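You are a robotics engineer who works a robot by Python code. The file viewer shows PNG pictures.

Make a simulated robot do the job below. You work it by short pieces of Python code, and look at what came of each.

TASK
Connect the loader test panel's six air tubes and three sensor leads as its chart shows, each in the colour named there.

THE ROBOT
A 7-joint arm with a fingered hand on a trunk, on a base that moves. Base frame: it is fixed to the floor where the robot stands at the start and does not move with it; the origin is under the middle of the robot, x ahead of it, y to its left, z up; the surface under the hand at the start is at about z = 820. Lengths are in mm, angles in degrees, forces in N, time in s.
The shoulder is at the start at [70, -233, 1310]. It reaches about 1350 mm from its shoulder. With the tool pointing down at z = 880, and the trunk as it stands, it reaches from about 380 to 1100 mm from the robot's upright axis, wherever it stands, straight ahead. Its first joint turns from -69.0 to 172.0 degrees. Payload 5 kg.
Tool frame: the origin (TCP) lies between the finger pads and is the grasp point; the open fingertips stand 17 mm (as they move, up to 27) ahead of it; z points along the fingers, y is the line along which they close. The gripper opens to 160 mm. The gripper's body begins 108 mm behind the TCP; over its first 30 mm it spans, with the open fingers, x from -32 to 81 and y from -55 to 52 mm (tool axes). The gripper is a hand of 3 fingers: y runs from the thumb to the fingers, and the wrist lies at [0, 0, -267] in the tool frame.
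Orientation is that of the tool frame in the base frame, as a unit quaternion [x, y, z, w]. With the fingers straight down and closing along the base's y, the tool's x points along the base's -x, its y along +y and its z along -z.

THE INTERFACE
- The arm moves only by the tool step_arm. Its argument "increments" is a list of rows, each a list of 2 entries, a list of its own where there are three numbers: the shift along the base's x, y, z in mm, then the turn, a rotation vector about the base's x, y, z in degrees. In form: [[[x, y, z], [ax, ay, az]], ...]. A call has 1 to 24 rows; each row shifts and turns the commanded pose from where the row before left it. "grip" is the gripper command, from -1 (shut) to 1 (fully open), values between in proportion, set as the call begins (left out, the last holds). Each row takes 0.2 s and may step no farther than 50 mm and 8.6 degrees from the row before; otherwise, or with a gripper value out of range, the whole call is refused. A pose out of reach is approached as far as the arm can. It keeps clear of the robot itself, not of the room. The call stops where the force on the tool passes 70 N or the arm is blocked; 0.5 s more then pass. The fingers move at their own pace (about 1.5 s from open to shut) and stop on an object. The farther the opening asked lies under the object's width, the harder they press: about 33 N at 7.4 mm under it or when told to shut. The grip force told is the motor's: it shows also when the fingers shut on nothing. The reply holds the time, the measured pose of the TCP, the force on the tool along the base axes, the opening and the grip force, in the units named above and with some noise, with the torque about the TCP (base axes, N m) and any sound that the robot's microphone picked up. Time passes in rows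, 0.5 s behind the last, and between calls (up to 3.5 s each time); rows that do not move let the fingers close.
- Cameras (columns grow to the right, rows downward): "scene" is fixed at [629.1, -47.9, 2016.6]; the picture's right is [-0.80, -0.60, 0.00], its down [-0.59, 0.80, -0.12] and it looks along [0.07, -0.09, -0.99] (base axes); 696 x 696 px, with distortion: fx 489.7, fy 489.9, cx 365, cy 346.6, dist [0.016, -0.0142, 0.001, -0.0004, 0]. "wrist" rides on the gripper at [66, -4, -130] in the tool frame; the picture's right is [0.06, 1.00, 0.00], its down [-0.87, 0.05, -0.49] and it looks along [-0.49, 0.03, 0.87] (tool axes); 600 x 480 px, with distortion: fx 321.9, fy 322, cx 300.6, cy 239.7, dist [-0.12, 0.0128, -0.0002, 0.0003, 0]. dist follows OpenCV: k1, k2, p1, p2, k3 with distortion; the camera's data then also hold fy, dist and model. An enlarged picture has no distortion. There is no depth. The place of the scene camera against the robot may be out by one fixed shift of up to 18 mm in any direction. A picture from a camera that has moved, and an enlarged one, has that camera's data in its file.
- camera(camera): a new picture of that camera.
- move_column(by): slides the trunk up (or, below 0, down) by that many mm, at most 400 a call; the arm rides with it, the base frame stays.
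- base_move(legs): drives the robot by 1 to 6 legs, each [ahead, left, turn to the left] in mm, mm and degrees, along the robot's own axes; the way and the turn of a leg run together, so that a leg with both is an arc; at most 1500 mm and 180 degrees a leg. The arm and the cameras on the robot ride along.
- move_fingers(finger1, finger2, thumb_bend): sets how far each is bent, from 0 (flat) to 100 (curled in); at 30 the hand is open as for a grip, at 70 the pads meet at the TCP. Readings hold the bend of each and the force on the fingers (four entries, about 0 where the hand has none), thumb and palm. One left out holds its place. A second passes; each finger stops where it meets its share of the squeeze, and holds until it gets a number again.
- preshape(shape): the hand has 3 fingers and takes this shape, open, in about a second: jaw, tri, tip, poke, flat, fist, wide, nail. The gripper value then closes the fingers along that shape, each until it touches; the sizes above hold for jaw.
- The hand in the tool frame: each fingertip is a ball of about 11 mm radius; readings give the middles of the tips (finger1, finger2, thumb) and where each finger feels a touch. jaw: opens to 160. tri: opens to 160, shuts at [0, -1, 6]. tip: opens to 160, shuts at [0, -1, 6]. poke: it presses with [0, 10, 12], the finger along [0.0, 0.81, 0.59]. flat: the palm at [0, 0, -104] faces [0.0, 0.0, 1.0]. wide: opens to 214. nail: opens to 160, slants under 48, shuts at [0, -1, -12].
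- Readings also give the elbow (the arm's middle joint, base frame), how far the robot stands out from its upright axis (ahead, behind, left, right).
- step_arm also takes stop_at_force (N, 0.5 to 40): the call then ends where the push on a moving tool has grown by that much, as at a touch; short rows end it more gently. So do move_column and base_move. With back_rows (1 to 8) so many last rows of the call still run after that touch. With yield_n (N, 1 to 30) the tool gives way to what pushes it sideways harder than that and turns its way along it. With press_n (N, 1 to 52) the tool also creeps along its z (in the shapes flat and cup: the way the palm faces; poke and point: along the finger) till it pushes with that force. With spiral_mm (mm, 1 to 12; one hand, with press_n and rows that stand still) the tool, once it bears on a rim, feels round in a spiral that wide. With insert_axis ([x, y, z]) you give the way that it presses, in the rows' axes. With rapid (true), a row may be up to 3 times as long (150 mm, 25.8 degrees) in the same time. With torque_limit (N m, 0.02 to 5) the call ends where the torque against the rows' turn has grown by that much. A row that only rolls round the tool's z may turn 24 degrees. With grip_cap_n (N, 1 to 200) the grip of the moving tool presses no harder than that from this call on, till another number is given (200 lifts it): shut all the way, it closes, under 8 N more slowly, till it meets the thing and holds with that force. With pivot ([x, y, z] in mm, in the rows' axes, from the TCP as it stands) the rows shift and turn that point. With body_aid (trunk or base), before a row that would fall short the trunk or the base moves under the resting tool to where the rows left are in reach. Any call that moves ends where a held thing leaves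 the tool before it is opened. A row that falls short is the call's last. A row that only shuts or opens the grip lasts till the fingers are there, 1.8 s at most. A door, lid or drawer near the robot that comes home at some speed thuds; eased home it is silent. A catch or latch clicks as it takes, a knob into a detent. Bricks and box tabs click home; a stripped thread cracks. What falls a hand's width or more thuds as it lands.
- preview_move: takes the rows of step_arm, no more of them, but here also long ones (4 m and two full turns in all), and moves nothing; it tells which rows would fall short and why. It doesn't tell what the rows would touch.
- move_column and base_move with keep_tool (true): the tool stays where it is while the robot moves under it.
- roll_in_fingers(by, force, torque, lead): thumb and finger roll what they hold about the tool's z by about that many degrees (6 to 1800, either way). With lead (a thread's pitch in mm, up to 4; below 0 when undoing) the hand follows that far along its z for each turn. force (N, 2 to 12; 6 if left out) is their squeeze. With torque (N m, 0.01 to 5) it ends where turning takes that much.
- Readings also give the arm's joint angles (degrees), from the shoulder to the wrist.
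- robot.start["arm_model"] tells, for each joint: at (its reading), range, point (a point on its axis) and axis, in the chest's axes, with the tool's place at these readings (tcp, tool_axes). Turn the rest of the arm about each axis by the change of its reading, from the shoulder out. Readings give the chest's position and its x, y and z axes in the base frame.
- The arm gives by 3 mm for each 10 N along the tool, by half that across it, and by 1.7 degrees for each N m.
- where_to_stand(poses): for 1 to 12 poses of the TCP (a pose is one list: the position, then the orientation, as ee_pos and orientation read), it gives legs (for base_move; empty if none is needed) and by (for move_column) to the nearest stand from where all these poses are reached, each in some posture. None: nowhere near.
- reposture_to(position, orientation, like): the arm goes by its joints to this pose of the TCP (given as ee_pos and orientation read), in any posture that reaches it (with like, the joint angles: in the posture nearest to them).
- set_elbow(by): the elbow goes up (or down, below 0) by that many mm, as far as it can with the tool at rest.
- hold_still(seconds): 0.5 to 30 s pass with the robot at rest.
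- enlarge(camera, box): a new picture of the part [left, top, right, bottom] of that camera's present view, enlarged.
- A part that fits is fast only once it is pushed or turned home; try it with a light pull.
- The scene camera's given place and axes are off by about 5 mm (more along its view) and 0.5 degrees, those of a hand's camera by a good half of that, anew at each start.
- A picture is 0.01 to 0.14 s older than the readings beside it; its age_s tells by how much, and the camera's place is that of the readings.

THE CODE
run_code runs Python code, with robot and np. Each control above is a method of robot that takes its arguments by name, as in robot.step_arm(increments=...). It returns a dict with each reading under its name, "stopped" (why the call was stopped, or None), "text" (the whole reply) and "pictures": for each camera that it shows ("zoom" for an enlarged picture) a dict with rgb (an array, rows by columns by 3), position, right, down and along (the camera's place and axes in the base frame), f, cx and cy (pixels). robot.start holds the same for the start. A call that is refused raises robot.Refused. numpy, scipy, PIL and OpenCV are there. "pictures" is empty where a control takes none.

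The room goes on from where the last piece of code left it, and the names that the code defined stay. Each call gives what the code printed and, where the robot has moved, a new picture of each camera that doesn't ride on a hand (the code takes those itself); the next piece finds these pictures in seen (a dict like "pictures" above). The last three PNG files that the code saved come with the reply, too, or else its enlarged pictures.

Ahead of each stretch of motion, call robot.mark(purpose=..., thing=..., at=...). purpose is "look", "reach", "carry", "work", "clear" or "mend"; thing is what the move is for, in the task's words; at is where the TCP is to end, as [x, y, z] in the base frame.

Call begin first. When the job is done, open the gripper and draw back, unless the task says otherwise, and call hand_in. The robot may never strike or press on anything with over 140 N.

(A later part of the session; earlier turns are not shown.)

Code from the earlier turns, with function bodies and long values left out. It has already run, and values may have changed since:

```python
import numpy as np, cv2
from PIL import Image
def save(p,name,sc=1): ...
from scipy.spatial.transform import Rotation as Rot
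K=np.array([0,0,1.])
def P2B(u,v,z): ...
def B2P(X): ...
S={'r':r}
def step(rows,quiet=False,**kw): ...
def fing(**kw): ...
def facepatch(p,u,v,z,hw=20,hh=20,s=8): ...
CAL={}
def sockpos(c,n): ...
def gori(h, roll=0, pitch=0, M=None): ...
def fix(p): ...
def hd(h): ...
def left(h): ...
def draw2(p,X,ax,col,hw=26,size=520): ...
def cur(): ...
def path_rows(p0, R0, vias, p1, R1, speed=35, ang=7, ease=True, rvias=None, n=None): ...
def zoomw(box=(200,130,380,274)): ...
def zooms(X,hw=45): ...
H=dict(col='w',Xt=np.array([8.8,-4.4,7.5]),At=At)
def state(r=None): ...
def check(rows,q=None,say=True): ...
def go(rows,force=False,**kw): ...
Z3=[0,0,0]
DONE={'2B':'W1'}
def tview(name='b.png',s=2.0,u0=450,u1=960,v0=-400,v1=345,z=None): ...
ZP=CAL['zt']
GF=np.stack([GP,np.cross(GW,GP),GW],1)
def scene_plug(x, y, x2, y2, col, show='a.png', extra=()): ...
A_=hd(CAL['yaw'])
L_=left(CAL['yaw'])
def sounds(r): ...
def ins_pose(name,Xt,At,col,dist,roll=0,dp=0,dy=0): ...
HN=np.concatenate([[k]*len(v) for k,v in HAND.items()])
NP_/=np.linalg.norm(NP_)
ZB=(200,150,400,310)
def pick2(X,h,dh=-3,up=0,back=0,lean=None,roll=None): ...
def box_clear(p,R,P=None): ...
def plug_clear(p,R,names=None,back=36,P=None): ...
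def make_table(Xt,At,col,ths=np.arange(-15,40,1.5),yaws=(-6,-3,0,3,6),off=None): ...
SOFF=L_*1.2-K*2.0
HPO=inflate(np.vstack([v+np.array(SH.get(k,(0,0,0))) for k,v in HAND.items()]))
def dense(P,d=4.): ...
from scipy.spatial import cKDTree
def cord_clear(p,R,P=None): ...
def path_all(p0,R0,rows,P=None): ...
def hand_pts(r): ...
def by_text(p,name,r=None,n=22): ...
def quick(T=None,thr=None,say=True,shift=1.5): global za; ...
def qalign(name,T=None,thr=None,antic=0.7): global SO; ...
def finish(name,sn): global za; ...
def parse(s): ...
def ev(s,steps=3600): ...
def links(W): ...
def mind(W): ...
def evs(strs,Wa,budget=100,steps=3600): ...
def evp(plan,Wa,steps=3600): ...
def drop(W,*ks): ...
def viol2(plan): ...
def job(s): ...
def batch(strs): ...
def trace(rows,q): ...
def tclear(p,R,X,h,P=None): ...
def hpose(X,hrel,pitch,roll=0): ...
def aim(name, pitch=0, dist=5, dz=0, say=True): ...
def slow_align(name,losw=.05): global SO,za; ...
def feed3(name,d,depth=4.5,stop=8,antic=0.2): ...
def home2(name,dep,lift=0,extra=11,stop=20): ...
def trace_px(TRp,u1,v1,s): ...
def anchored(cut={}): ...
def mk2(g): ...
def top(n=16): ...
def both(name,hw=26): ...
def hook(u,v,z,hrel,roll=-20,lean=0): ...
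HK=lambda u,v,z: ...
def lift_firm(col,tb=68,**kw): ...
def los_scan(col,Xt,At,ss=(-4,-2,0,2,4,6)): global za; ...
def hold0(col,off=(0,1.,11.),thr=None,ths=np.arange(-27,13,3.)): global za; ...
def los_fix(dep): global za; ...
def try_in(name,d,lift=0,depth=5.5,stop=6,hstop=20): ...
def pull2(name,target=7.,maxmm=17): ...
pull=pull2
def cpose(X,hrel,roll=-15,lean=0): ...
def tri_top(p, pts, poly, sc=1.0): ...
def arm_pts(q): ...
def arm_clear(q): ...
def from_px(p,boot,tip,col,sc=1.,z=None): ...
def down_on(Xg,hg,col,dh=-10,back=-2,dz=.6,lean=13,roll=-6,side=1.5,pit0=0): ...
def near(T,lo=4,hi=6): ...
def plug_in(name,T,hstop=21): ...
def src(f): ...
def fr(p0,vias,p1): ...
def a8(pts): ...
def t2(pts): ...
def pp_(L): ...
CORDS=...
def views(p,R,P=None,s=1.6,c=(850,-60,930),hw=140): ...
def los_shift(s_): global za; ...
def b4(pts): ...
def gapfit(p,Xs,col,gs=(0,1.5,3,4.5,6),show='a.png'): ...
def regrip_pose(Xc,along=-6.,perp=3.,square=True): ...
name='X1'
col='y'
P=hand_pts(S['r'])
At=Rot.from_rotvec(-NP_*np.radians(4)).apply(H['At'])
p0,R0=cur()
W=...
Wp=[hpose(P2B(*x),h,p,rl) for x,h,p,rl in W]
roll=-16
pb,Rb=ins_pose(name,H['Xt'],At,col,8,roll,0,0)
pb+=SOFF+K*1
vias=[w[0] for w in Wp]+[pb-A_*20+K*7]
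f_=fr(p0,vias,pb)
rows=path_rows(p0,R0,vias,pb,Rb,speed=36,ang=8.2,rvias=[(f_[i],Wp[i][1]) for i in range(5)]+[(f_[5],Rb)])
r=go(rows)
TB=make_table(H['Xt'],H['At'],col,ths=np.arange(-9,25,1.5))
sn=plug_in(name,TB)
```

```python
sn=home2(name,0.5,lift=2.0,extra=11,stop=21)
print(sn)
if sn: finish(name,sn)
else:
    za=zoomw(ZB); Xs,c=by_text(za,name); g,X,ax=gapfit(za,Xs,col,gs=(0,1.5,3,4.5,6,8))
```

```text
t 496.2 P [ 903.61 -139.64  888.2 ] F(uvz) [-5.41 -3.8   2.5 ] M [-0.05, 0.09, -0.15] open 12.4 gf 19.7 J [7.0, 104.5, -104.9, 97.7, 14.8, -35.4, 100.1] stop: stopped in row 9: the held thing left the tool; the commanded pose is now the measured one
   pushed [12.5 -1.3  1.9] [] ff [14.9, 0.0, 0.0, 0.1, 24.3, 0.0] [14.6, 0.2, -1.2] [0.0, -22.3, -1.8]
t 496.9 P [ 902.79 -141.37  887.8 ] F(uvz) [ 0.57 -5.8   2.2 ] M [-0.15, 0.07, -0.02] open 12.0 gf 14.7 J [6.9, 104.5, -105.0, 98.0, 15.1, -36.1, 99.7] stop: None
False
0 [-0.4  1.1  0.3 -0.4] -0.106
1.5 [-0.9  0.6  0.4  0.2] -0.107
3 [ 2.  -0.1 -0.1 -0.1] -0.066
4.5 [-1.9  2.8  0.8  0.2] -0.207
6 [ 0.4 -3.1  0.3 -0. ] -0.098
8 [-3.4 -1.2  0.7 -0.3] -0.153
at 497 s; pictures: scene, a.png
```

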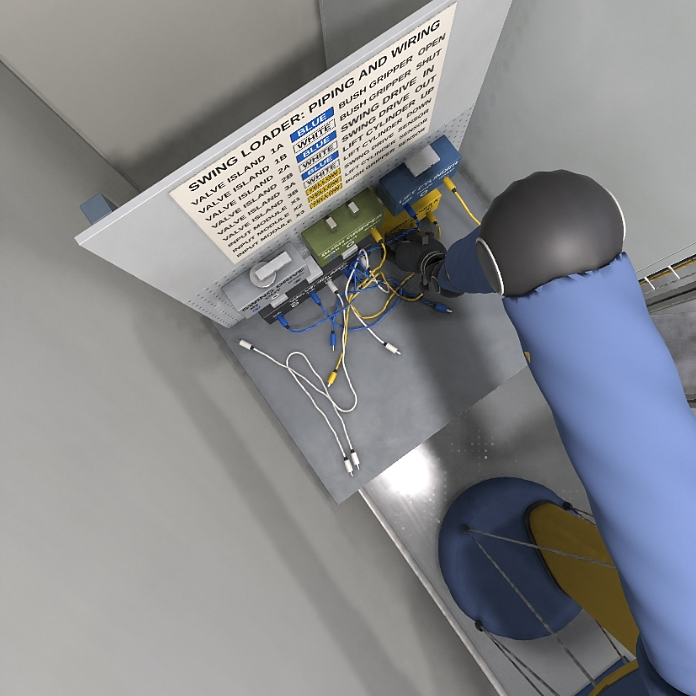

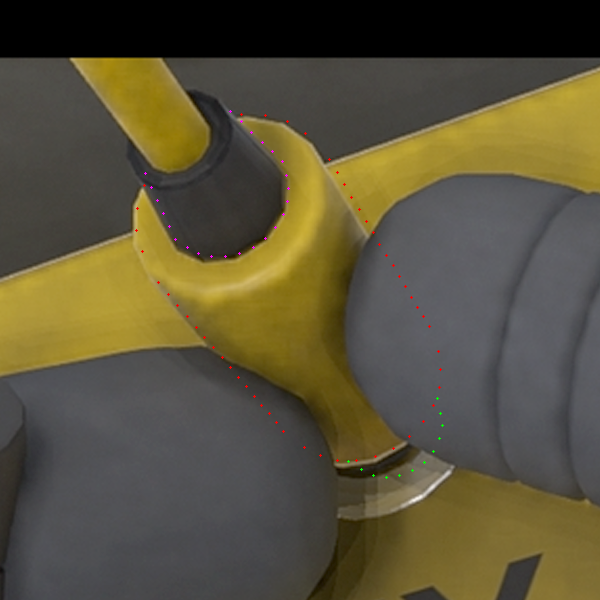

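```python
t,R=cur(); print(box_clear(t,R,hand_pts(S['r'])),S['r']['fingertips'],[None if x is None else B2P(t+R.apply(x)).round(1) for x in S['r'].get('touch',[])])
r=step([[(-L_*2.6+K*1.0).tolist(),Z3]]); print(r['finger forces'],r['fingertips'])
t0=cur()[0]
r=step([[(A_*1.8).tolist(),Z3]]*5,stop_at_force=17); print(B2P(cur()[0]-t0),r['finger forces'],r['fingertips'],sounds(r))
za=zoomw(ZB); Xs,c=by_text(za,name); g,X,ax=gapfit(za,Xs,col,gs=(0,1.5,3,4.5,6))
```

```text
(4.7, 'thtip') [[15.3, 1.3, -0.8], [-14.8, -24.8, -52.9], [-0.7, -20.9, -0.2]] [array([ 899. , -140.8,  874.1]), None, array([ 900.9, -154.2,  872.4])]
t 497.4 P [ 902.55 -140.6   888.4 ] F(uvz) [ 1.72  0.54 -0.8 ] M [0.04, -0.01, 0.02] open 12.0 gf 13.9 J [6.8, 104.5, -105.1, 98.0, 15.7, -36.0, 99.6] stop: None
[12.5, 0.1, 0.0, 0.0, 14.4, 0.0] [[15.6, 0.2, -0.4], [-14.8, -24.8, -52.9], [0.0, -22.2, -0.9]]
t 499.3 P [ 905.87 -140.82  888.  ] F(uvz) [-0.51  1.62 -2.1 ] M [0.03, 0.01, 0.0] open 12.7 gf 7.4 J [6.9, 104.5, -105.0, 97.7, 15.3, -35.3, 100.0] stop: stopped in row 5: the force on the tool changed by as much as was asked; the commanded pose now lies on the row's line, as far along as the tool got
[ 2.09 -1.75 -2.32] [7.3, 0.0, 0.0, 0.0, 7.9, 0.0] [[15.3, 0.2, -2.2], [-14.8, -24.8, -52.9], [0.0, -23.8, -3.3]] []
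0 [ 0.3  1.   0.2 -0.5] -0.131
1.5 [-0.4  0.3  0.4  0.1] -0.128
3 [-0.7  3.2  0.5 -0.5] -0.221
4.5 [-1.9  2.2  0.3  0. ] -0.217
6 [-1.9  0.4  0.6 -0.2] -0.185
at 499 s; pictures: scene, a.png
```

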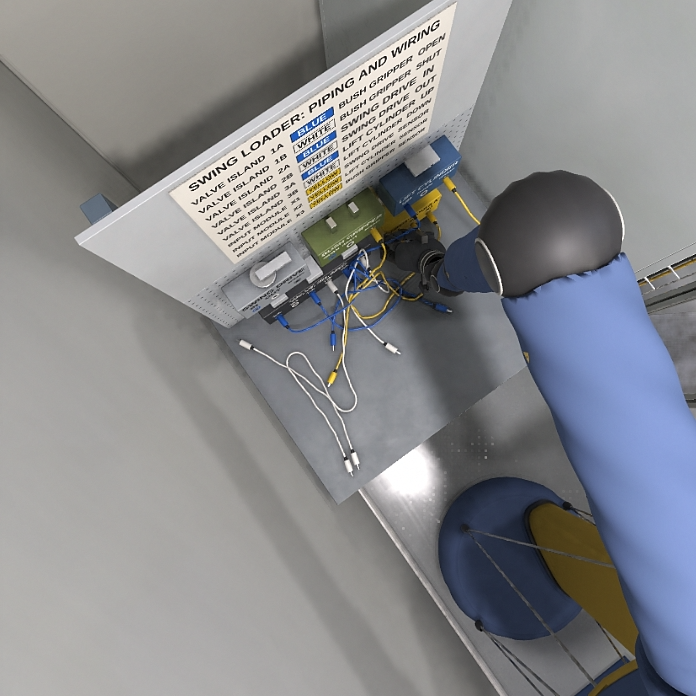

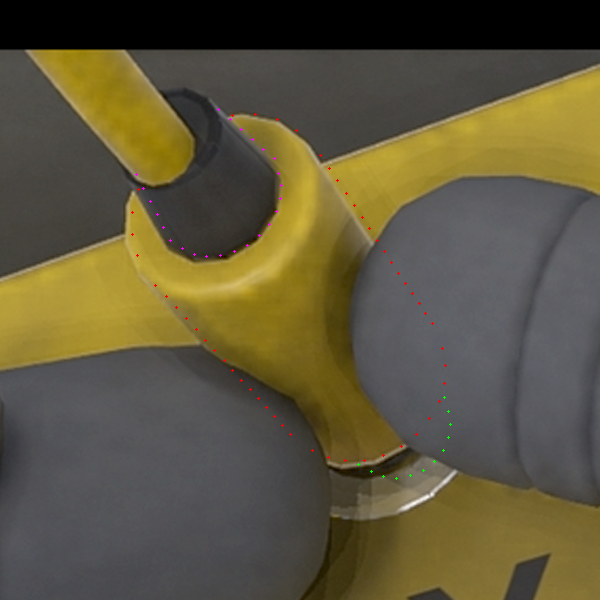

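```python
robot.mark(purpose='mend',thing='yellow sensor lead plug in X1, not yet home',at=(cur()[0]-A_*11-K*4).tolist())
r=fing(finger1=73,thumb_bend=57)
t,R=cur(); Xc=Xs-A_*17
def regrip_pose(Xc,along=-6.,perp=3.,square=1.,droll=0.,f=(15,7.,2.2),th=(0,-23.,-3.3)):
    t,R=cur(); R=Rot.from_rotvec(A_*np.radians(droll))*R; f72=np.array(f); t60=np.array(th); mid=(f72+t60)/2; ln=R.apply(f72-t60); ln/=np.linalg.norm(ln)
    ang=np.arcsin(ln@A_); axs=np.cross(A_,ln); axs/=np.linalg.norm(axs); Rn=Rot.from_rotvec(axs*ang*square)*R
    up=np.cross(A_,ln); up/=np.linalg.norm(up); up*=np.sign(up[2])
    pn=Xc+A_*along+up*perp-Rn.apply(mid); Pq=hand_pts({'fingertips':[f72,0,t60]})
    print('square by',round(np.degrees(ang),1),'move',B2P(pn-t).round(1),[B2P(pn+Rn.apply(q)-Xc).round(1) for q in (f72,t60)],box_clear(pn,Rn,Pq),plug_clear(pn,Rn,P=Pq),cord_clear(pn,Rn,Pq))
    return pn,Rn
for dr in (0,-6,-12): pn,Rn=regrip_pose(Xc,-7,3,1,dr)
print([B2P(t+R.apply(q)-Xc).round(1) for q in r['fingertips']]); save(zoomw(ZB),'a.png')
```

```text
t 501.2 bend [73.0, 100.0, 53.0] tips [[14.7, 3.7, 2.2], [-14.8, -24.8, -52.9], [0.5, -32.6, -5.3]] ff [0.0, 0.0, 0.0, 0.0, 0.0, 0.0] gf 0.1 F(uvz) [-0.35  0.1  -1.2 ] stop None
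square by 5.8 move [-10.7  -2.3  -4.5] [array([-7.1, 17.2, -0.2]), array([ -6.9, -16.2,   6.1])] (11.8, 'thtip') {'X2': (1.1, 'thd')} {'UP': (11, 'f2p'), 'X2': (4, 'thd')}
square by 5.8 move [-10.7  -1.3  -5.2] [array([-7.1, 17.1, -2.1]), array([ -6.9, -15.4,   7.8])] (11.8, 'thtip') {'X2': (5.6, 'thd')} {'UP': (10, 'f2p'), 'X2': (7, 'thd')}
square by 5.8 move [-10.7  -0.5  -5.9] [array([-7.1, 16.8, -3.8]), array([ -6.9, -14.5,   9.4])] (11.8, 'thtip') {'X2': (8.6, 'thd')} {'UP': (12, 'f2p'), 'GS': (21, 'palm'), 'X2': (10, 'thd')}
[array([ 4.2, 17. ,  3.6]), array([-22.6, -18.5,  55.9]), array([ -3. , -21.6,   9.4])]
at 501 s; pictures: scene, a.png
```

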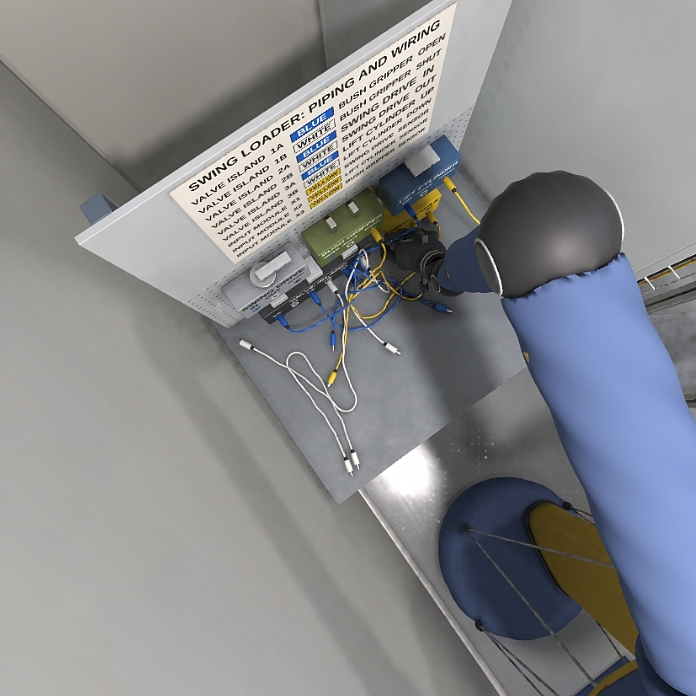

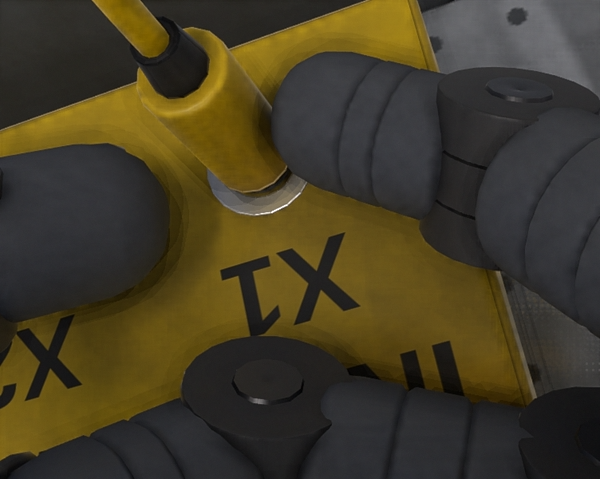

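```python
za=zoomw(ZB); Xs,c=by_text(za,name); g,X,ax=gapfit(za,Xs,col,gs=(1.5,3,4.5)); Xc=Xs-A_*17
pn,Rn=regrip_pose(Xc,-7,3.5,1,-10,f=(14.7,2.4,1.6),th=(.3,-27.6,-2.8)); print(plug_clear(pn,Rn,P=hand_pts(S['r'])))
t,R=cur(); rows=path_rows(t,R,[t*.4+pn*.6+L_*1.2+K*2],pn,Rn,n=3)
r=go(rows); print(r['finger forces']); t,R=cur(); print([B2P(t+R.apply(q)-Xc).round(1) for q in r['fingertips']]); save(zoomw(ZB),'a.png')
```

```text
1.5 [-1.6 -0.4  0.4  0.2] -0.203
3 [ 1.4  2.6  0.4 -0.4] -0.272
4.5 [0.8 1.6 0.6 0.2] -0.266
square by 5.3 move [-9.6  5.2 -5.5] [array([-7.1, 17. , -2.1]), array([ -6.9, -14.8,   8.7])] (11.9, 'thtip') {'X2': (9.1, 'thd')} {'UP': (9, 'f2p'), 'GS': (18, 'palm'), 'X2': (10, 'thd')}
{'X2': (7.0, 'thd')}
sim: rows 3 margin 42 clear 113 ok True end [   6.  104. -101.   99.    7.  -38.   93.] elbow [ 638.  -70. 1595.]
t 502.3 P [ 895.67 -134.39  883.  ] F(uvz) [-0.6  -0.09  0.7 ] M [-0.03, -0.02, -0.04] open 25.3 gf 0.1 J [6.4, 104.4, -101.1, 99.2, 7.0, -37.8, 92.4] stop: None
[0.1, 0.0, 0.1, 0.0, 0.0, 0.0]
[array([-7.9, 19.9, -0.4]), array([-30.5,  -8.5,  57.9]), array([-11.3, -17.7,  12. ])]
at 502 s; pictures: scene, a.png
```

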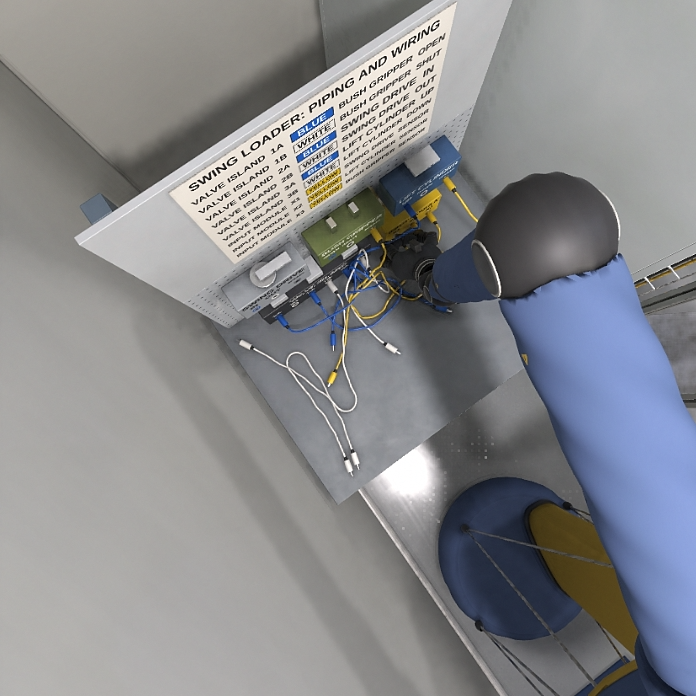

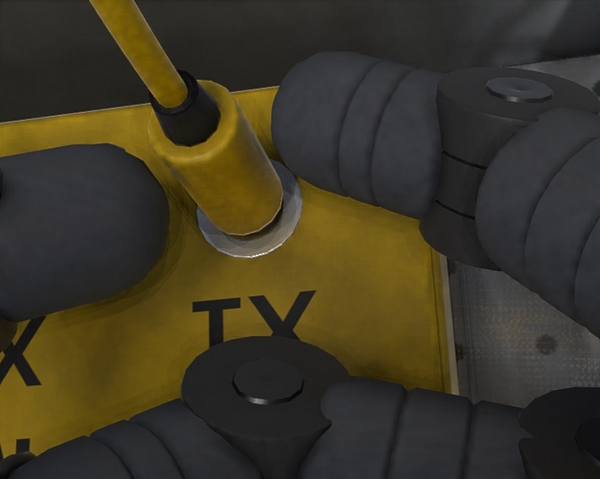

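```python
robot.mark(purpose='work',thing='yellow sensor lead plug into X1',at=(cur()[0]+A_*4).tolist())
r=fing(finger1=81,thumb_bend=63)
def press_home(n=5,stop=17,d=1.8):
    F=np.array(S['r']['contact_force']); lat=F-A_*(F@A_); c=lat*0.38 if np.linalg.norm(lat)>2 else np.zeros(3); t0=cur()[0]
    rows=[[(A_*1.0+c*.6).tolist(),Z3],[(A_*1.4+c*.4).tolist(),Z3]]+[[(A_*d).tolist(),Z3]]*n
    r=step(rows,stop_at_force=stop); print('pressed',B2P(cur()[0]-t0).round(1),r['finger forces'],r['fingertips'],sounds(r)); return any('snap' in s for s in sounds(r))
sn=press_home() if min(r['finger forces'][0],r['finger forces'][4])>7 else None
print(sn); save(zoomw(ZB),'a.png')
```

```text
t 503.4 bend [74.0, 100.0, 64.0] tips [[15.2, 3.8, -1.0], [-14.8, -24.8, -52.9], [0.3, -18.9, -1.3]] ff [14.4, 0.1, 0.0, 0.1, 26.9, 0.1] gf 20.7 F(uvz) [-7.28 -9.84  4.4 ] stop None
t 505.1 P [ 897.38 -141.82  884.6 ] F(uvz) [-22.45  -3.62   3.9 ] M [0.02, 0.31, -0.22] open 11.8 gf 25.1 J [6.4, 104.6, -101.2, 98.5, 6.2, -36.0, 93.0] stop: None
pressed [ 2.6 -1.1  2.4] [20.8, 0.0, 0.0, 0.0, 29.8, 0.0] [[15.2, 3.8, -1.0], [-14.8, -24.8, -52.9], [0.3, -18.9, -1.3]] ['heard: snap']
True
at 505 s; pictures: scene, a.png
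```

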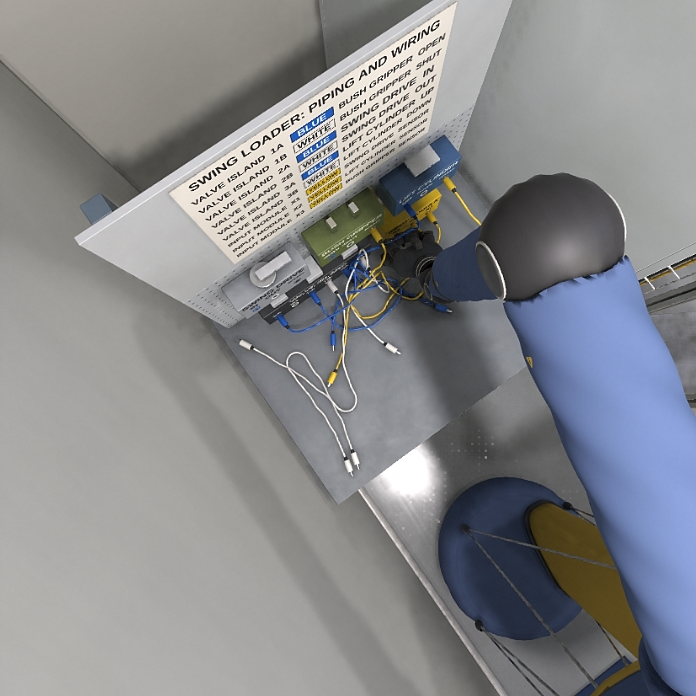

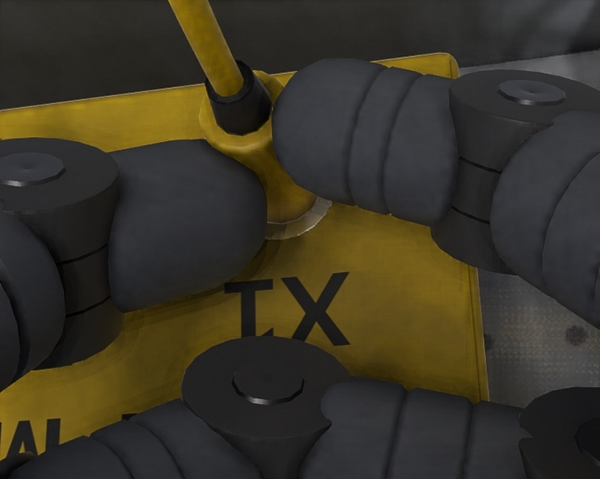

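```python
r=step([[(-A_*3.4-L_*.3+K*.3).tolist(),Z3]]*4+[[Z3,Z3]]*2); F=np.array(r.get('mean force',r['contact_force']))@A_; print(sounds(r),r['finger forces'],round(F,1))
if F<5 and min(r['finger forces'][0],r['finger forces'][4])>5: F=pull(name,target=6.5)
za=zoomw(ZB); im=facepatch(fix(za),*B2P(sockpos(CAL,name)),hw=22,hh=22,s=12); Image.fromarray((255*(im/255.)**.7).astype(np.uint8)).save('c.png')
if F>4.5:
    DONE['X1']='Y2'
    robot.mark(purpose='clear',thing='yellow sensor lead plug in X1',at=(cur()[0]-A_*80+K*50).tolist())
    r=fing(finger1=65,thumb_bend=61)
tview('b.png')
```

```text
t 506.4 P [ 895.35 -142.35  886.  ] F(uvz) [ 2.12 -3.73 -0.3 ] M [-0.08, 0.03, -0.11] open 11.6 gf 20.5 J [6.2, 104.8, -101.5, 99.4, 7.3, -37.7, 92.6] stop: None
[] [16.4, 0.0, 0.0, 0.0, 24.4, 0.0] 1.9
pull 2.3 mm -> 7.2 N [] ff [15.0, 0.1, 0.0, 0.0, 21.4, 0.1] None
t 508.8 bend [65.0, 100.0, 62.0] tips [[15.4, 20.6, 5.7], [-14.8, -24.8, -52.9], [-0.3, -20.2, -2.5]] ff [0.0, 0.0, 0.0, 0.0, 0.1, 0.0] gf 0.0 F(uvz) [-0.32  0.01  0.9 ] stop None
at 509 s; pictures: scene, c.png, b.png
```

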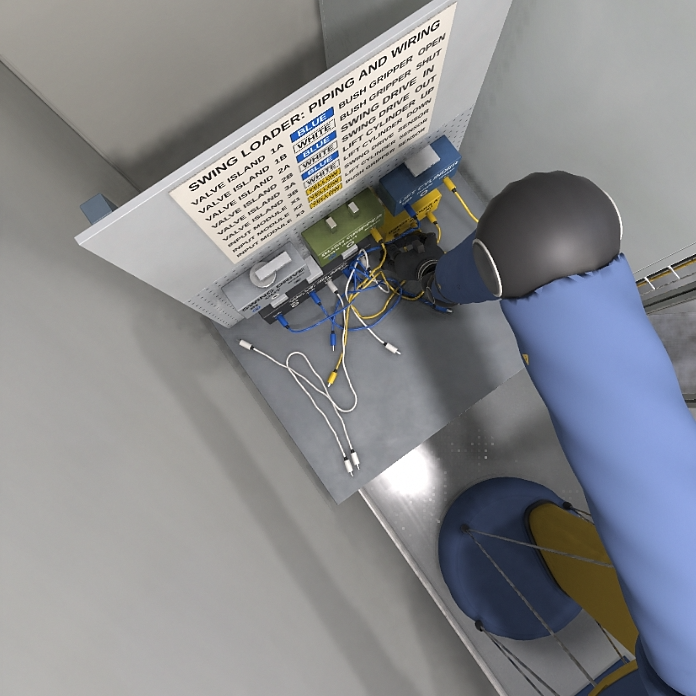

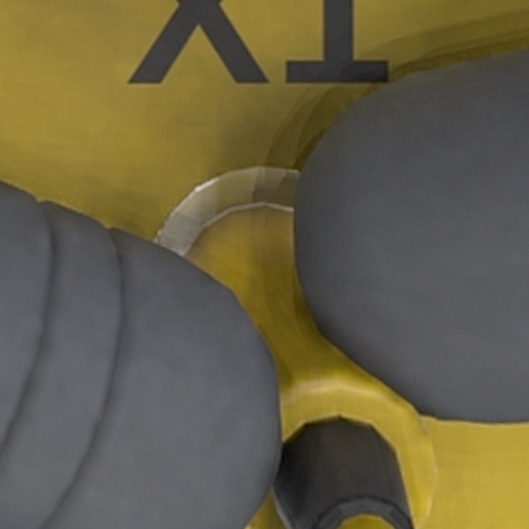

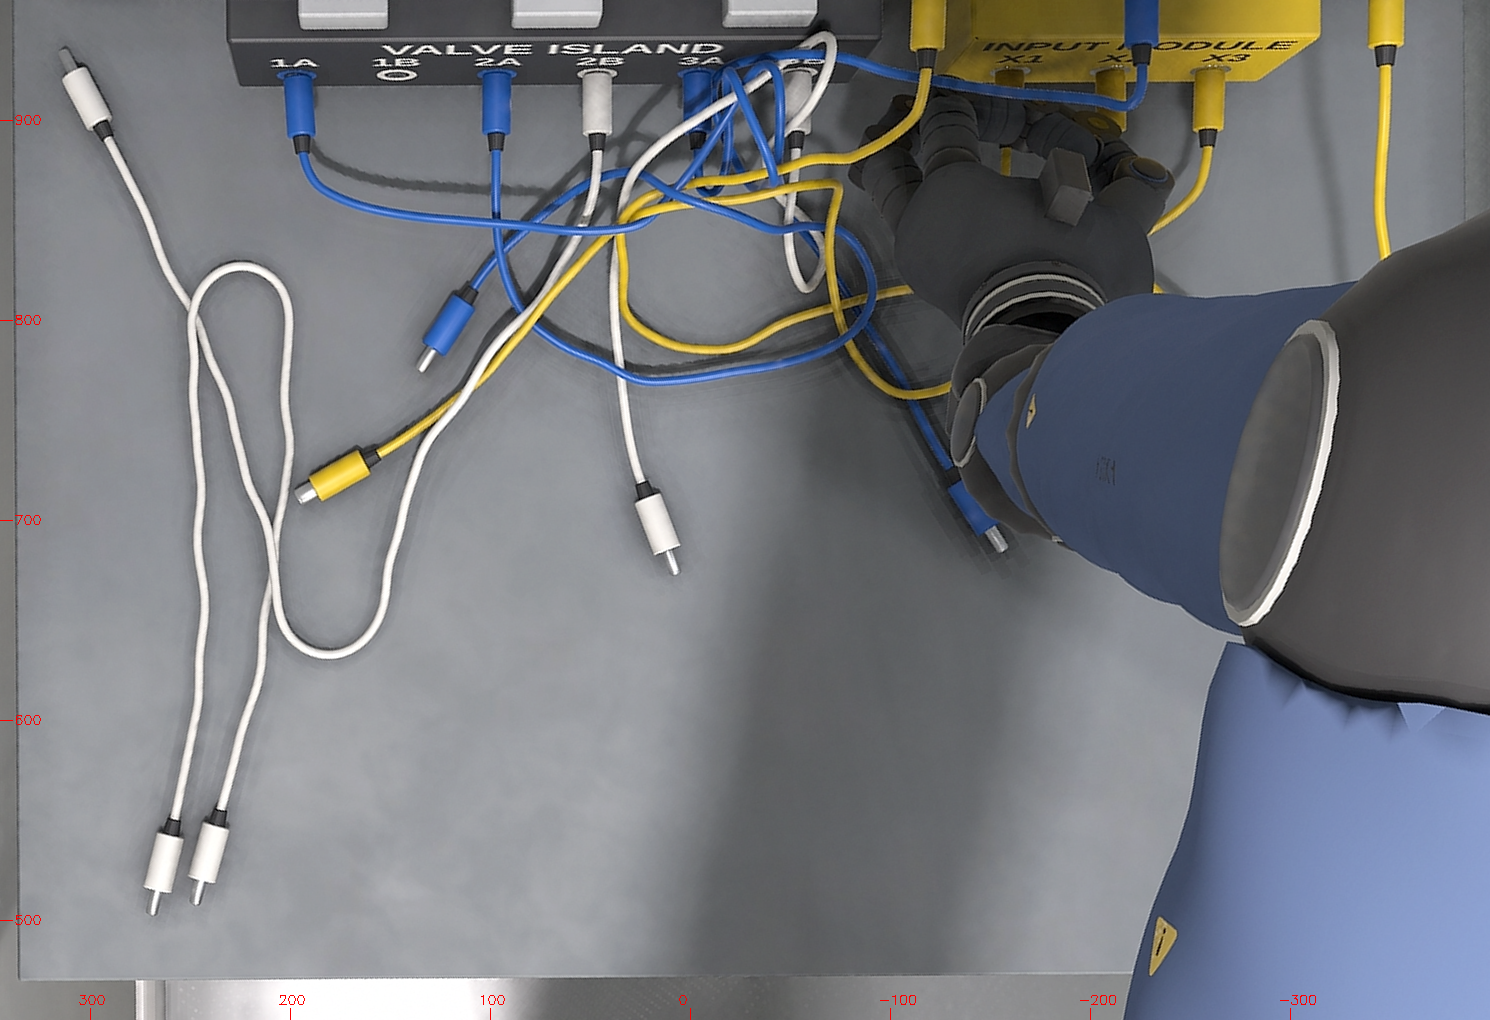

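```python
Xa,ha=scene_plug(379,454,297,496,'y',show='a.png')
TAB={'W2':dense([P2B(u,v,822.3) for u,v in t2([(178,815),(198,680),(200,560),(192,400),(195,300),(215,272),(245,266),(278,285),(289,330),(289,450),(275,560),(260,660),(222,808)])],1.),
     'W1':dense([P2B(u,v,822.3) for u,v in t2([(440,425),(410,490),(388,580),(378,625),(355,650),(325,655),(290,635),(275,590),(268,520),(235,420),(200,330),(165,265),(108,138)])],1.)}
def tab_clear(p,R,P=None):
    Q=p+R.apply(HPO if P is None else P); tr=cKDTree(Q); o={}
    for k,C in TAB.items():
        d,i=tr.query(C); j=d.argmin(); o[k]=(round(d[j],1),str(HN[i[j]]),B2P(C[j]).round()[:2].tolist())
    return o
CORDS.update({'Y2':pp_([(760,110,835),(828,42,901),(840,20,912),(850,-60,920),(815,-62,905),(785,-70,875),(762,-105,855),(790,-145,865),(876,-148,873)]),
 'B1':pp_([(876,98,873),(830,97,862),(795,85,848),(770,30,850),(775,-40,862),(795,-80,885),(830,-62,900),(850,0,910),(862,40,890),(840,85,850)]),
 '2B':pp_([(876,50,873),(849,54,867),(818,70,862),(790,92,852),(755,115,835)])})
for lean,rl in ((13,-6),(8,-5),(8,-4),(4,-4)):
    pg,Rg=pick2(Xa,ha,dh=-9,up=.6,back=-1.5,lean=lean,roll=rl); print(lean,rl,lows(pg,Rg),tab_clear(pg,Rg),cord_clear(pg,Rg),B2P(pg+Rg.apply([0,0,-267])).round())
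p0,R0=cur(); ph,Rh=pick2(Xa,ha,dh=-9,up=26,back=-1.5,lean=8,roll=-5)
vias=[p0-A_*22+K*10,p0-A_*85+K*55,P2B(720,-70,975),P2B(690,60,965),P2B(715,170,915)]
rows=path_rows(p0,R0,vias,ph,Rh,speed=45,ang=8.3,rvias=[(.08,R0),(.48,gori(40-17.5,-10,-5,GF)),(.9,Rh)])
ok,q=check(rows); trace(rows,None); path_all(p0,R0,rows); print(arm_clear(q))
```

```text
plug [722.28 175.78 826.63] heading rel 119.7
13 -6 (np.float64(3.3), np.float64(-2.4)) {'W2': (np.float64(12.6), 'thtip', [745.0, 200.0]), 'W1': (np.float64(14.5), 'f1tip', [696.0, 145.0])} {'GS': (5, 'cam'), 'W3': (1, 'cam'), 'B2': (4, 'palm'), 'Y2': (11, 'cam'), '2B': (23, 'palm'), 'B1': (9, 'palm')} [ 844.   15. 1015.]
8 -5 (np.float64(4.1), np.float64(-0.9)) {'W2': (np.float64(12.6), 'thtip', [745.0, 200.0]), 'W1': (np.float64(15.5), 'f1tip', [696.0, 145.0])} {'GS': (12, 'cam'), 'W3': (13, 'cam'), 'B2': (12, 'palm'), 'Y2': (16, 'cam'), 'B1': (17, 'palm')} [ 842.   33. 1030.]
8 -4 (np.float64(4.5), np.float64(-1.7)) {'W2': (np.float64(12.4), 'thtip', [745.0, 200.0]), 'W1': (np.float64(15.9), 'f1tip', [696.0, 145.0])} {'GS': (11, 'cam'), 'W3': (12, 'cam'), 'B2': (11, 'palm'), 'Y2': (15, 'cam'), 'B1': (16, 'palm')} [ 846.   34. 1029.]
4 -4 (np.float64(4.8), np.float64(0.2)) {'W2': (np.float64(12.6), 'thtip', [745.0, 200.0]), 'W1': (np.float64(16.6), 'f1tip', [696.0, 145.0])} {'GS': (20, 'cam'), 'W3': (21, 'cam'), 'B2': (16, 'palm'), 'Y2': (21, 'cam'), 'B1': (23, 'palm')} [ 840.   48. 1041.]
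sim: rows 18 margin 28 clear 20 ok True end [ -6.  97. -79.  81.  35.  45.  12.] elbow [ 651.  -41. 1524.]
     [   6.  106. -102.  103.    9.  -40.   92.] 41 148 [ 635.  -70. 1611.]
     [  -0.  112. -111.  113.   41.  -28.   66.] 31 132 [ 621.  -60. 1667.]
     [  -2.  114. -109.  114.   48.   -8.   52.] 30 141 [ 614.  -52. 1691.]
     [  -3.  113. -104.  110.   50.    6.   38.] 34 170 [ 620.  -47. 1677.]
     [ -4. 110. -94. 102.  46.  23.  26.] 37 131 [ 630.  -40. 1649.]
     [ -6. 103. -81.  87.  38.  42.  14.] 44 37 [ 646.  -36. 1581.]
     [ -6.  97. -79.  81.  35.  45.  12.] 49 20 [ 651.  -41. 1524.]
0 [ 868. -140.  895.] box (36.0, 'f1tip') wall 183 tab 54 {'X1': (12.5, 'thtip')} {'UP': (13, 'f2m'), 'Y2': (9, 'f1m'), 'B1': (16, 'f1m')}
1 [ 835. -142.  919.] box (70.3, 'thtip') wall 177 tab 78 {} {'Y2': (24, 'f1d'), 'B1': (24, 'f1d')}
2 [ 806. -140.  940.] box (96.7, 'thtip') wall 173 tab 100 {} {}
3 [ 776. -128.  955.] box (99, None) wall 181 tab 116 {} {}
4 [ 744. -105.  968.] box (99, None) wall 190 tab 130 {} {}
5 [722. -75. 975.] box (99, None) wall 205 tab 138 {} {}
6 [712. -42. 974.] box (99, None) wall 226 tab 138 {} {}
7 [705. -16. 973.] box (99, None) wall 242 tab 137 {} {}
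8 [700.   9. 971.] box (99, None) wall 260 tab 135 {} {}
9 [695.  34. 968.] box (99, None) wall 281 tab 132 {} {}
10 [690.  57. 965.] box (99, None) wall 289 tab 129 {} {}
11 [689.  81. 961.] box (99, None) wall 269 tab 124 {} {}
12 [692. 108. 954.] box (99, None) wall 246 tab 116 {} {}
13 [699. 134. 943.] box (99, None) wall 220 tab 105 {} {}
14 [706. 156. 931.] box (90.9, 'palm') wall 196 tab 92 {} {}
15 [714. 169. 917.] box (74.1, 'palm') wall 181 tab 78 {} {}
16 [724. 177. 881.] box (63.0, 'palm') wall 172 tab 41 {} {}
17 [727. 178. 864.] box (63.7, 'palm') wall 171 tab 24 {} {}
{}
at 509 s; pictures: a.png
```

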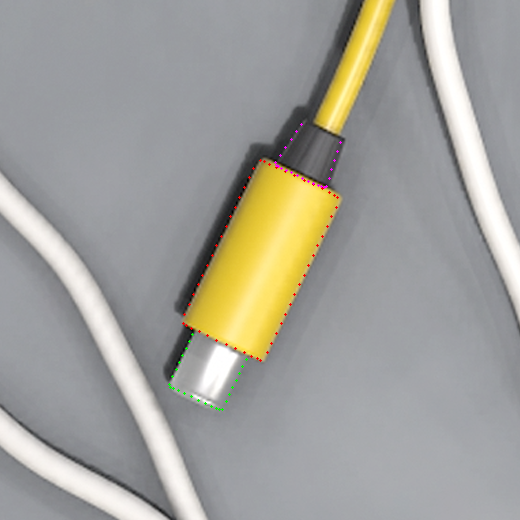

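```python
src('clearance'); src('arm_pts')
for dh,lean,rl in ((-14,8,-5),(-14,6,-6),(-14,3,-6),(-12,3,-7),(-17,6,-6)):
    pg,Rg=pick2(Xa,ha,dh=dh,up=.6,back=-1.5,lean=lean,roll=rl); print(dh,lean,rl,lows(pg,Rg),tclear(pg,Rg,Xa,ha),cord_clear(pg,Rg),B2P(pg+Rg.apply([0,0,-267])).round())
    rows=path_rows(p0,R0,vias,pg,Rg,speed=45,ang=8.3,rvias=[(.08,R0),(.48,gori(40-17.5,-10,-5,GF)),(.9,Rg)]); ok,q=check(rows)
```

```text
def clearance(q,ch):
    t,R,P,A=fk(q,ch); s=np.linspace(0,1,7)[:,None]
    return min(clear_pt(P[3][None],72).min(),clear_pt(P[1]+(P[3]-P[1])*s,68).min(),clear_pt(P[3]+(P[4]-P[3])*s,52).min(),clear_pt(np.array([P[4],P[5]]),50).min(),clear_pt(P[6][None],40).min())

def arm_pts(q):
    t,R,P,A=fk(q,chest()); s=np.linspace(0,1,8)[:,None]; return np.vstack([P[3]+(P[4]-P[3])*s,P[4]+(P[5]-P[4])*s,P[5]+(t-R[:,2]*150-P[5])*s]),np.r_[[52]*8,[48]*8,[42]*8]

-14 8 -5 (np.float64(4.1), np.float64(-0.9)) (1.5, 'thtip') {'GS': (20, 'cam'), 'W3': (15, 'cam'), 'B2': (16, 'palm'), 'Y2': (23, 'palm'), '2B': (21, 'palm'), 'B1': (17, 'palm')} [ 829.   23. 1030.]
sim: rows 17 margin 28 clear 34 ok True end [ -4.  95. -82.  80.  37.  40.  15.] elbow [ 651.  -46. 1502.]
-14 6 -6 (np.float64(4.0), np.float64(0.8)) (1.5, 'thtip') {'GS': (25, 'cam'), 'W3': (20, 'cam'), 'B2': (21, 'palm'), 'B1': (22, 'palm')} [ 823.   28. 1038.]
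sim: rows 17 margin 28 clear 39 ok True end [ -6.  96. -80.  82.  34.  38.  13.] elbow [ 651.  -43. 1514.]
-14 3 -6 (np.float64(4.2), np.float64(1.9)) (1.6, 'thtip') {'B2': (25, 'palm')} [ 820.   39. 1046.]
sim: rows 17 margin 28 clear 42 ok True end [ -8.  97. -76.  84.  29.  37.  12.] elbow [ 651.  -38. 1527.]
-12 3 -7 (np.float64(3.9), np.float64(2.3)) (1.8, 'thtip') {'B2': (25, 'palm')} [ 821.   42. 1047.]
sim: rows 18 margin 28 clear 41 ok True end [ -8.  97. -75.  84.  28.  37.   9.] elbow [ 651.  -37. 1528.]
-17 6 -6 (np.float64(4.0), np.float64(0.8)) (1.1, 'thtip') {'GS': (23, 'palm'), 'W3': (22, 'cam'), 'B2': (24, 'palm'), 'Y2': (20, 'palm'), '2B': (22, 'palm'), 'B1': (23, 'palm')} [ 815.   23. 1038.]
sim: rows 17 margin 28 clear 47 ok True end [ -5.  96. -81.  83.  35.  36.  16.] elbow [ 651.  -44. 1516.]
at 509 s; pictures: none, as the robot has not moved
```

```python
GP_=dict(dh=-14,lean=6,roll=-5)
ph,Rh=pick2(Xa,ha,up=26,back=-1.5,**GP_)
rows=path_rows(p0,R0,vias,ph,Rh,speed=45,ang=8.3,rvias=[(.08,R0),(.48,gori(40-17.5,-10,-5,GF)),(.9,Rh)])
robot.mark(purpose='reach',thing='yellow sensor lead plug for SWING SENSOR',at=ph.tolist())
r=go(rows); state()
Xg,hg,pg_=fitg(Xa,ha,'y',scene=False,loww=.02)
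save(robot.camera(camera='wrist')['pictures']['wrist'],'c.png'); tview('b.png')
```

```text
sim: rows 17 margin 29 clear 35 ok True end [ -6.  98. -80.  83.  35.  40.  15.] elbow [ 650.  -40. 1536.]
t 512.7 P [724.91 177.71 867.6 ] F(uvz) [-0.01 -0.32 -0.6 ] M [0.0, -0.01, -0.02] open 30.5 gf 0.0 J [-5.2, 98.7, -80.6, 84.1, 34.8, 39.1, 14.3] stop: None
J [-5.2, 98.7, -80.6, 84.1, 34.8, 39.1, 14.3] elbow [ 644.  -34. 1543.] cl 37 P [724.91 177.71 867.6 ] base [-137.3, 61.5, 63.1] ff [0.1, 0.0, 0.1, 0.0, 0.0, 0.0] stop None []
plug [720.2 174.2 827.2] heading rel 118.7 pitch -2.9 cost -0.62
at 513 s; pictures: scene, a.png, c.png, b.png
```

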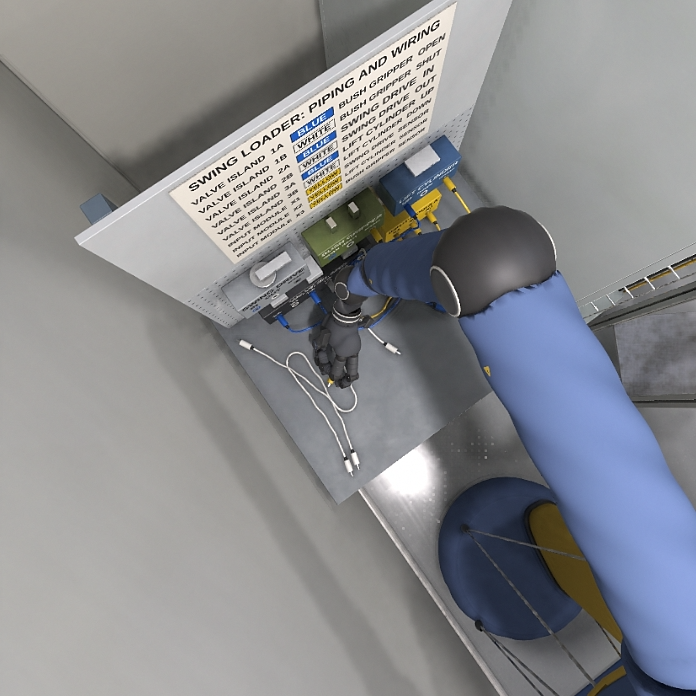

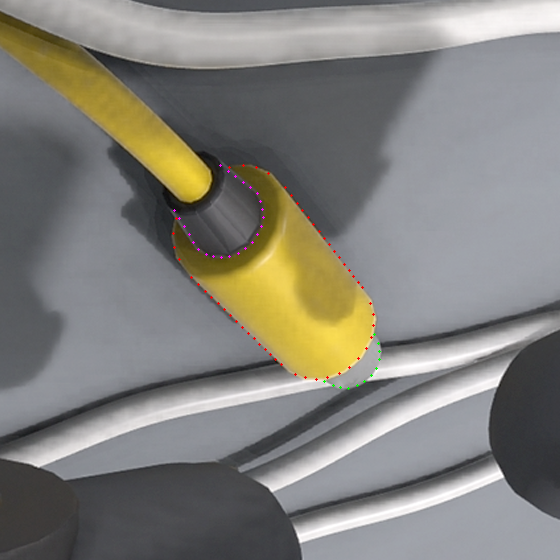

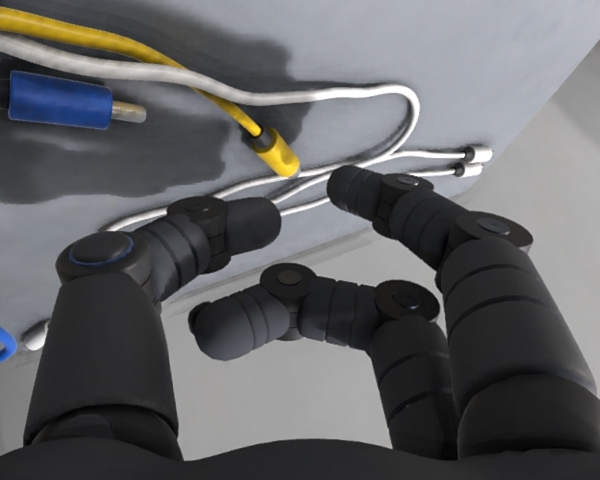

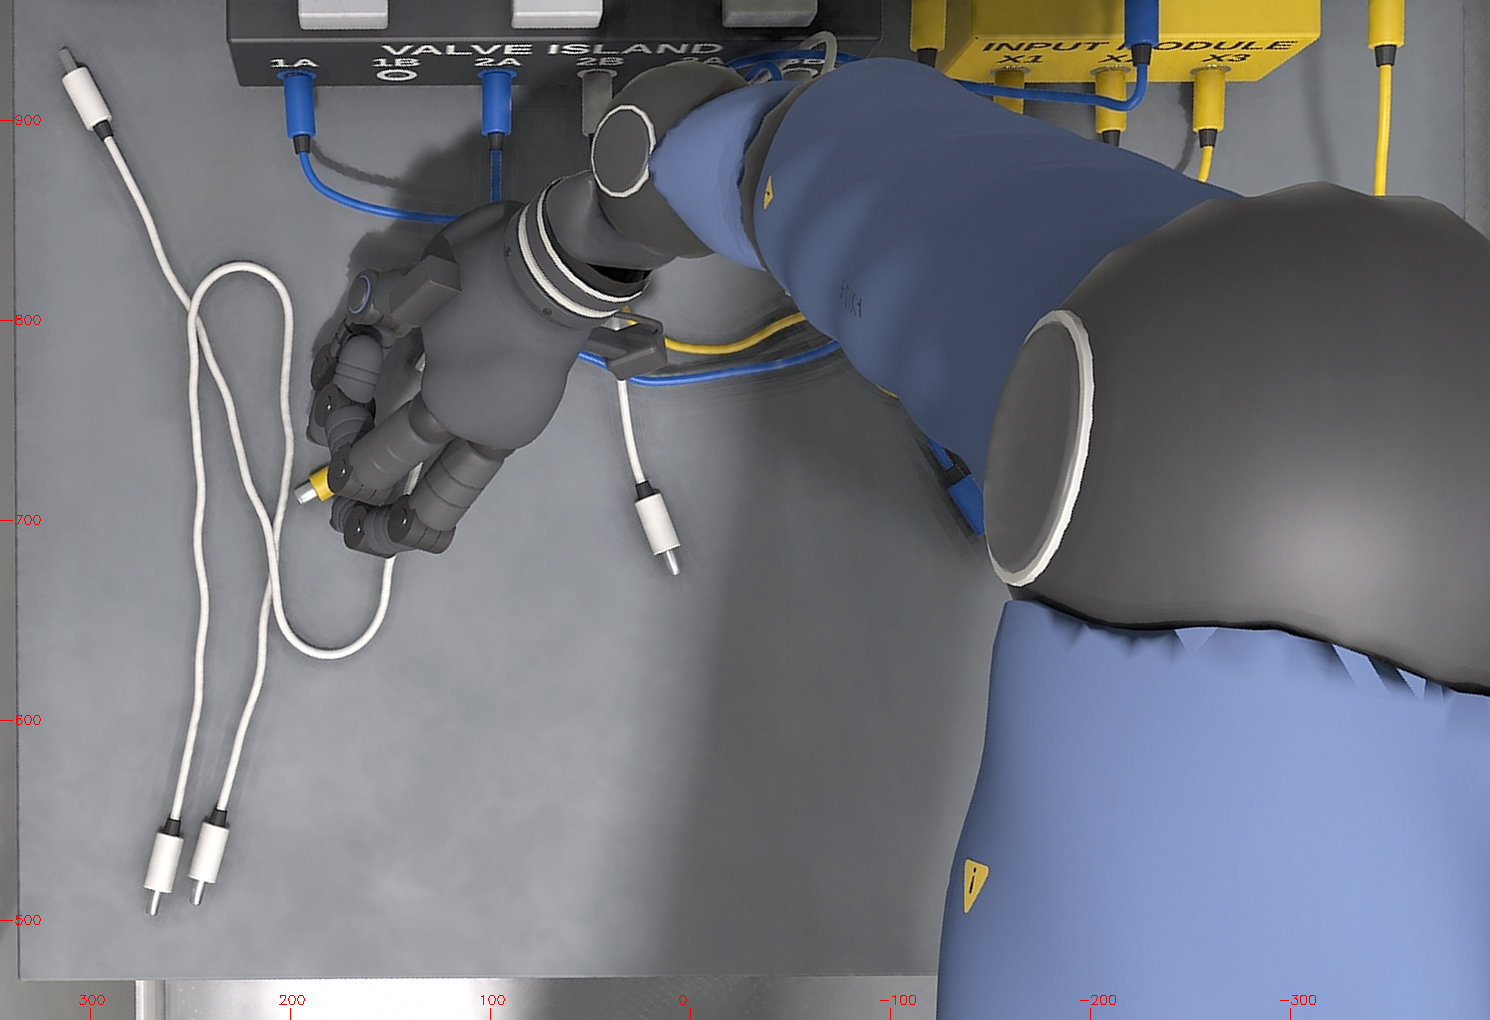

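```python
e=down_on(np.r_[Xg[:2],ZP],hg,'y',back=-1.5,dz=.4,side=1.5,**GP_)
```

```text
sim: rows 3 margin 49 clear 39 ok True end [ -5.  96. -81.  82.  35.  38.  14.] elbow [ 652.  -43. 1516.]
t 513.8 P [727.11 175.05 839.7 ] F(uvz) [ 1.11  0.46 -0.6 ] M [0.0, -0.01, 0.0] open 29.0 gf 0.1 J [-5.2, 96.2, -80.5, 82.1, 34.1, 38.1, 14.1] stop: None
vs plan along,left,z [ 0.2 -2.9  0.6] ff [0.0, 0.0, 0.0, 0.0, 0.1, 0.0] []
plug [721.2 176.1 827.1] heading rel 118.6 pitch -2.2 cost -0.58
plug in tool [ 8.05 -0.47  9.95] to go (fwd,left,up) [ 1.   1.2 -0.6] Fz -0.6
at 514 s; pictures: scene, a.png
```

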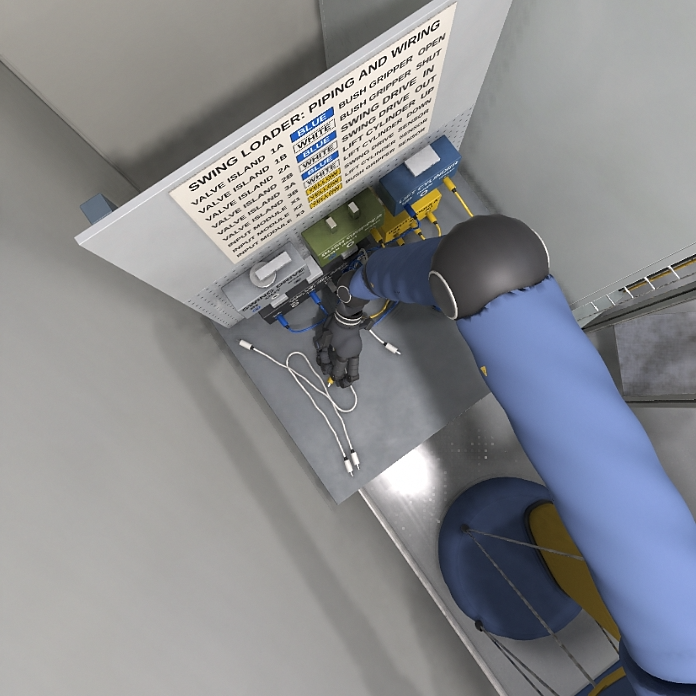

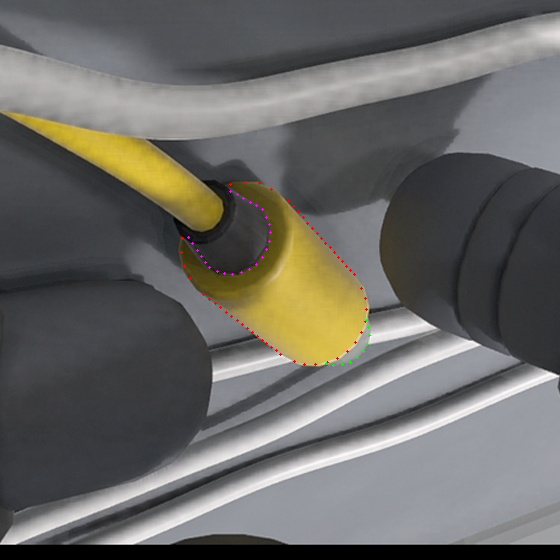

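```python
name='SS'; col='y'
r=step([[(hd(hg)*.8+left(hg)*2.2-K*1.2).tolist(),Z3]]); print(r['finger forces'])
def pinch():
    r=fing(finger1=78); t,R=cur(); ft=np.array(r['fingertips']); tt=[None if x is None else t+R.apply(x) for x in r.get('touch',[None]*3)]
    print('tip distance',np.linalg.norm(ft[0]-ft[2]).round(1),'touch',[None if x is None else B2P(x).round(1) for x in tt],'TCP',B2P(t).round(1)); save(zoomw(ZB),'a.png')
    return min(r['finger forces'][0],r['finger forces'][4])>6 and tt[0] is not None and tt[2] is not None and max(tt[0][2],tt[2][2])<828
def lift_look(col):
    r=step([[(K*4).tolist(),Z3],[(K*7).tolist(),Z3]]); print('lifted ff',r['finger forces'],r['fingertips'],r.get('touch'))
    if min(r['finger forces'][0],r['finger forces'][4])>4:
        hold0(col,off=(1,1,11)); zs=fix(zooms(H['X'],14)); Image.fromarray(draw2(zs,H['X'],H['ax'],col,hw=34,size=560)).save('c.png'); return True
if pinch():
    robot.mark(purpose='carry',thing='yellow sensor lead plug for SWING SENSOR',at=(sockpos(CAL,name)-A_*25).tolist())
    lift_look(col)
```

```text
t 514.5 P [724.57 175.82 837.2 ] F(uvz) [ 0.15 -0.48  3.3 ] M [-0.02, -0.1, -0.05] open 29.0 gf 1.3 J [-5.2, 96.2, -80.5, 82.3, 34.0, 37.7, 13.9] stop: None
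[0.0, 0.0, 0.1, 0.0, 1.9, 0.1]
t 515.8 bend [74.0, 100.0, 61.0] tips [[14.3, 2.7, 0.2], [-14.8, -24.8, -52.9], [-0.1, -21.2, -5.4]] ff [16.2, 0.0, 0.0, 0.0, 13.1, 0.0] gf 14.5 F(uvz) [-1.75  1.55  5.8 ] stop None
tip distance 28.5 touch [array([722. , 169.2, 825. ]), None, array([735.6, 172.4, 825.7])] TCP [724.1 176.2 838.3]
t 516.6 P [724.72 175.34 847.9 ] F(uvz) [-0.61 -0.4  -0.3 ] M [-0.05, -0.01, 0.02] open 13.6 gf 12.1 J [-5.3, 97.2, -80.7, 83.2, 34.3, 37.7, 14.2] stop: None
lifted ff [11.8, 0.1, 0.1, 0.1, 13.7, 0.1] [[14.3, 2.7, 0.2], [-14.8, -24.8, -52.9], [-0.1, -21.2, -5.4]] [[11.6, -2.8, 5.3], None, [6.9, -15.5, 4.0]]
first guess [ 6.51 -7.94  7.49] [-6.  0.] -0.36
hold [ 6.14 -7.88  8.26] [-0.67  0.38  0.63] cost -0.354 x [0.1 0.1 0.9 0.3 0.6] | behind 8.1 off axis 7.5 R [14.2 17.6] yaw,pitch [64.5  1.8]
los costs [-0.34 -0.34 -0.36 -0.34 -0.33 -0.32] -> -0.0
hold [ 6.15 -7.92  8.22] [-0.67  0.38  0.63] behind 8.0 off axis 7.5 yaw,pitch [64.4  1.7]
at 517 s; pictures: scene, a.png, c.png
```

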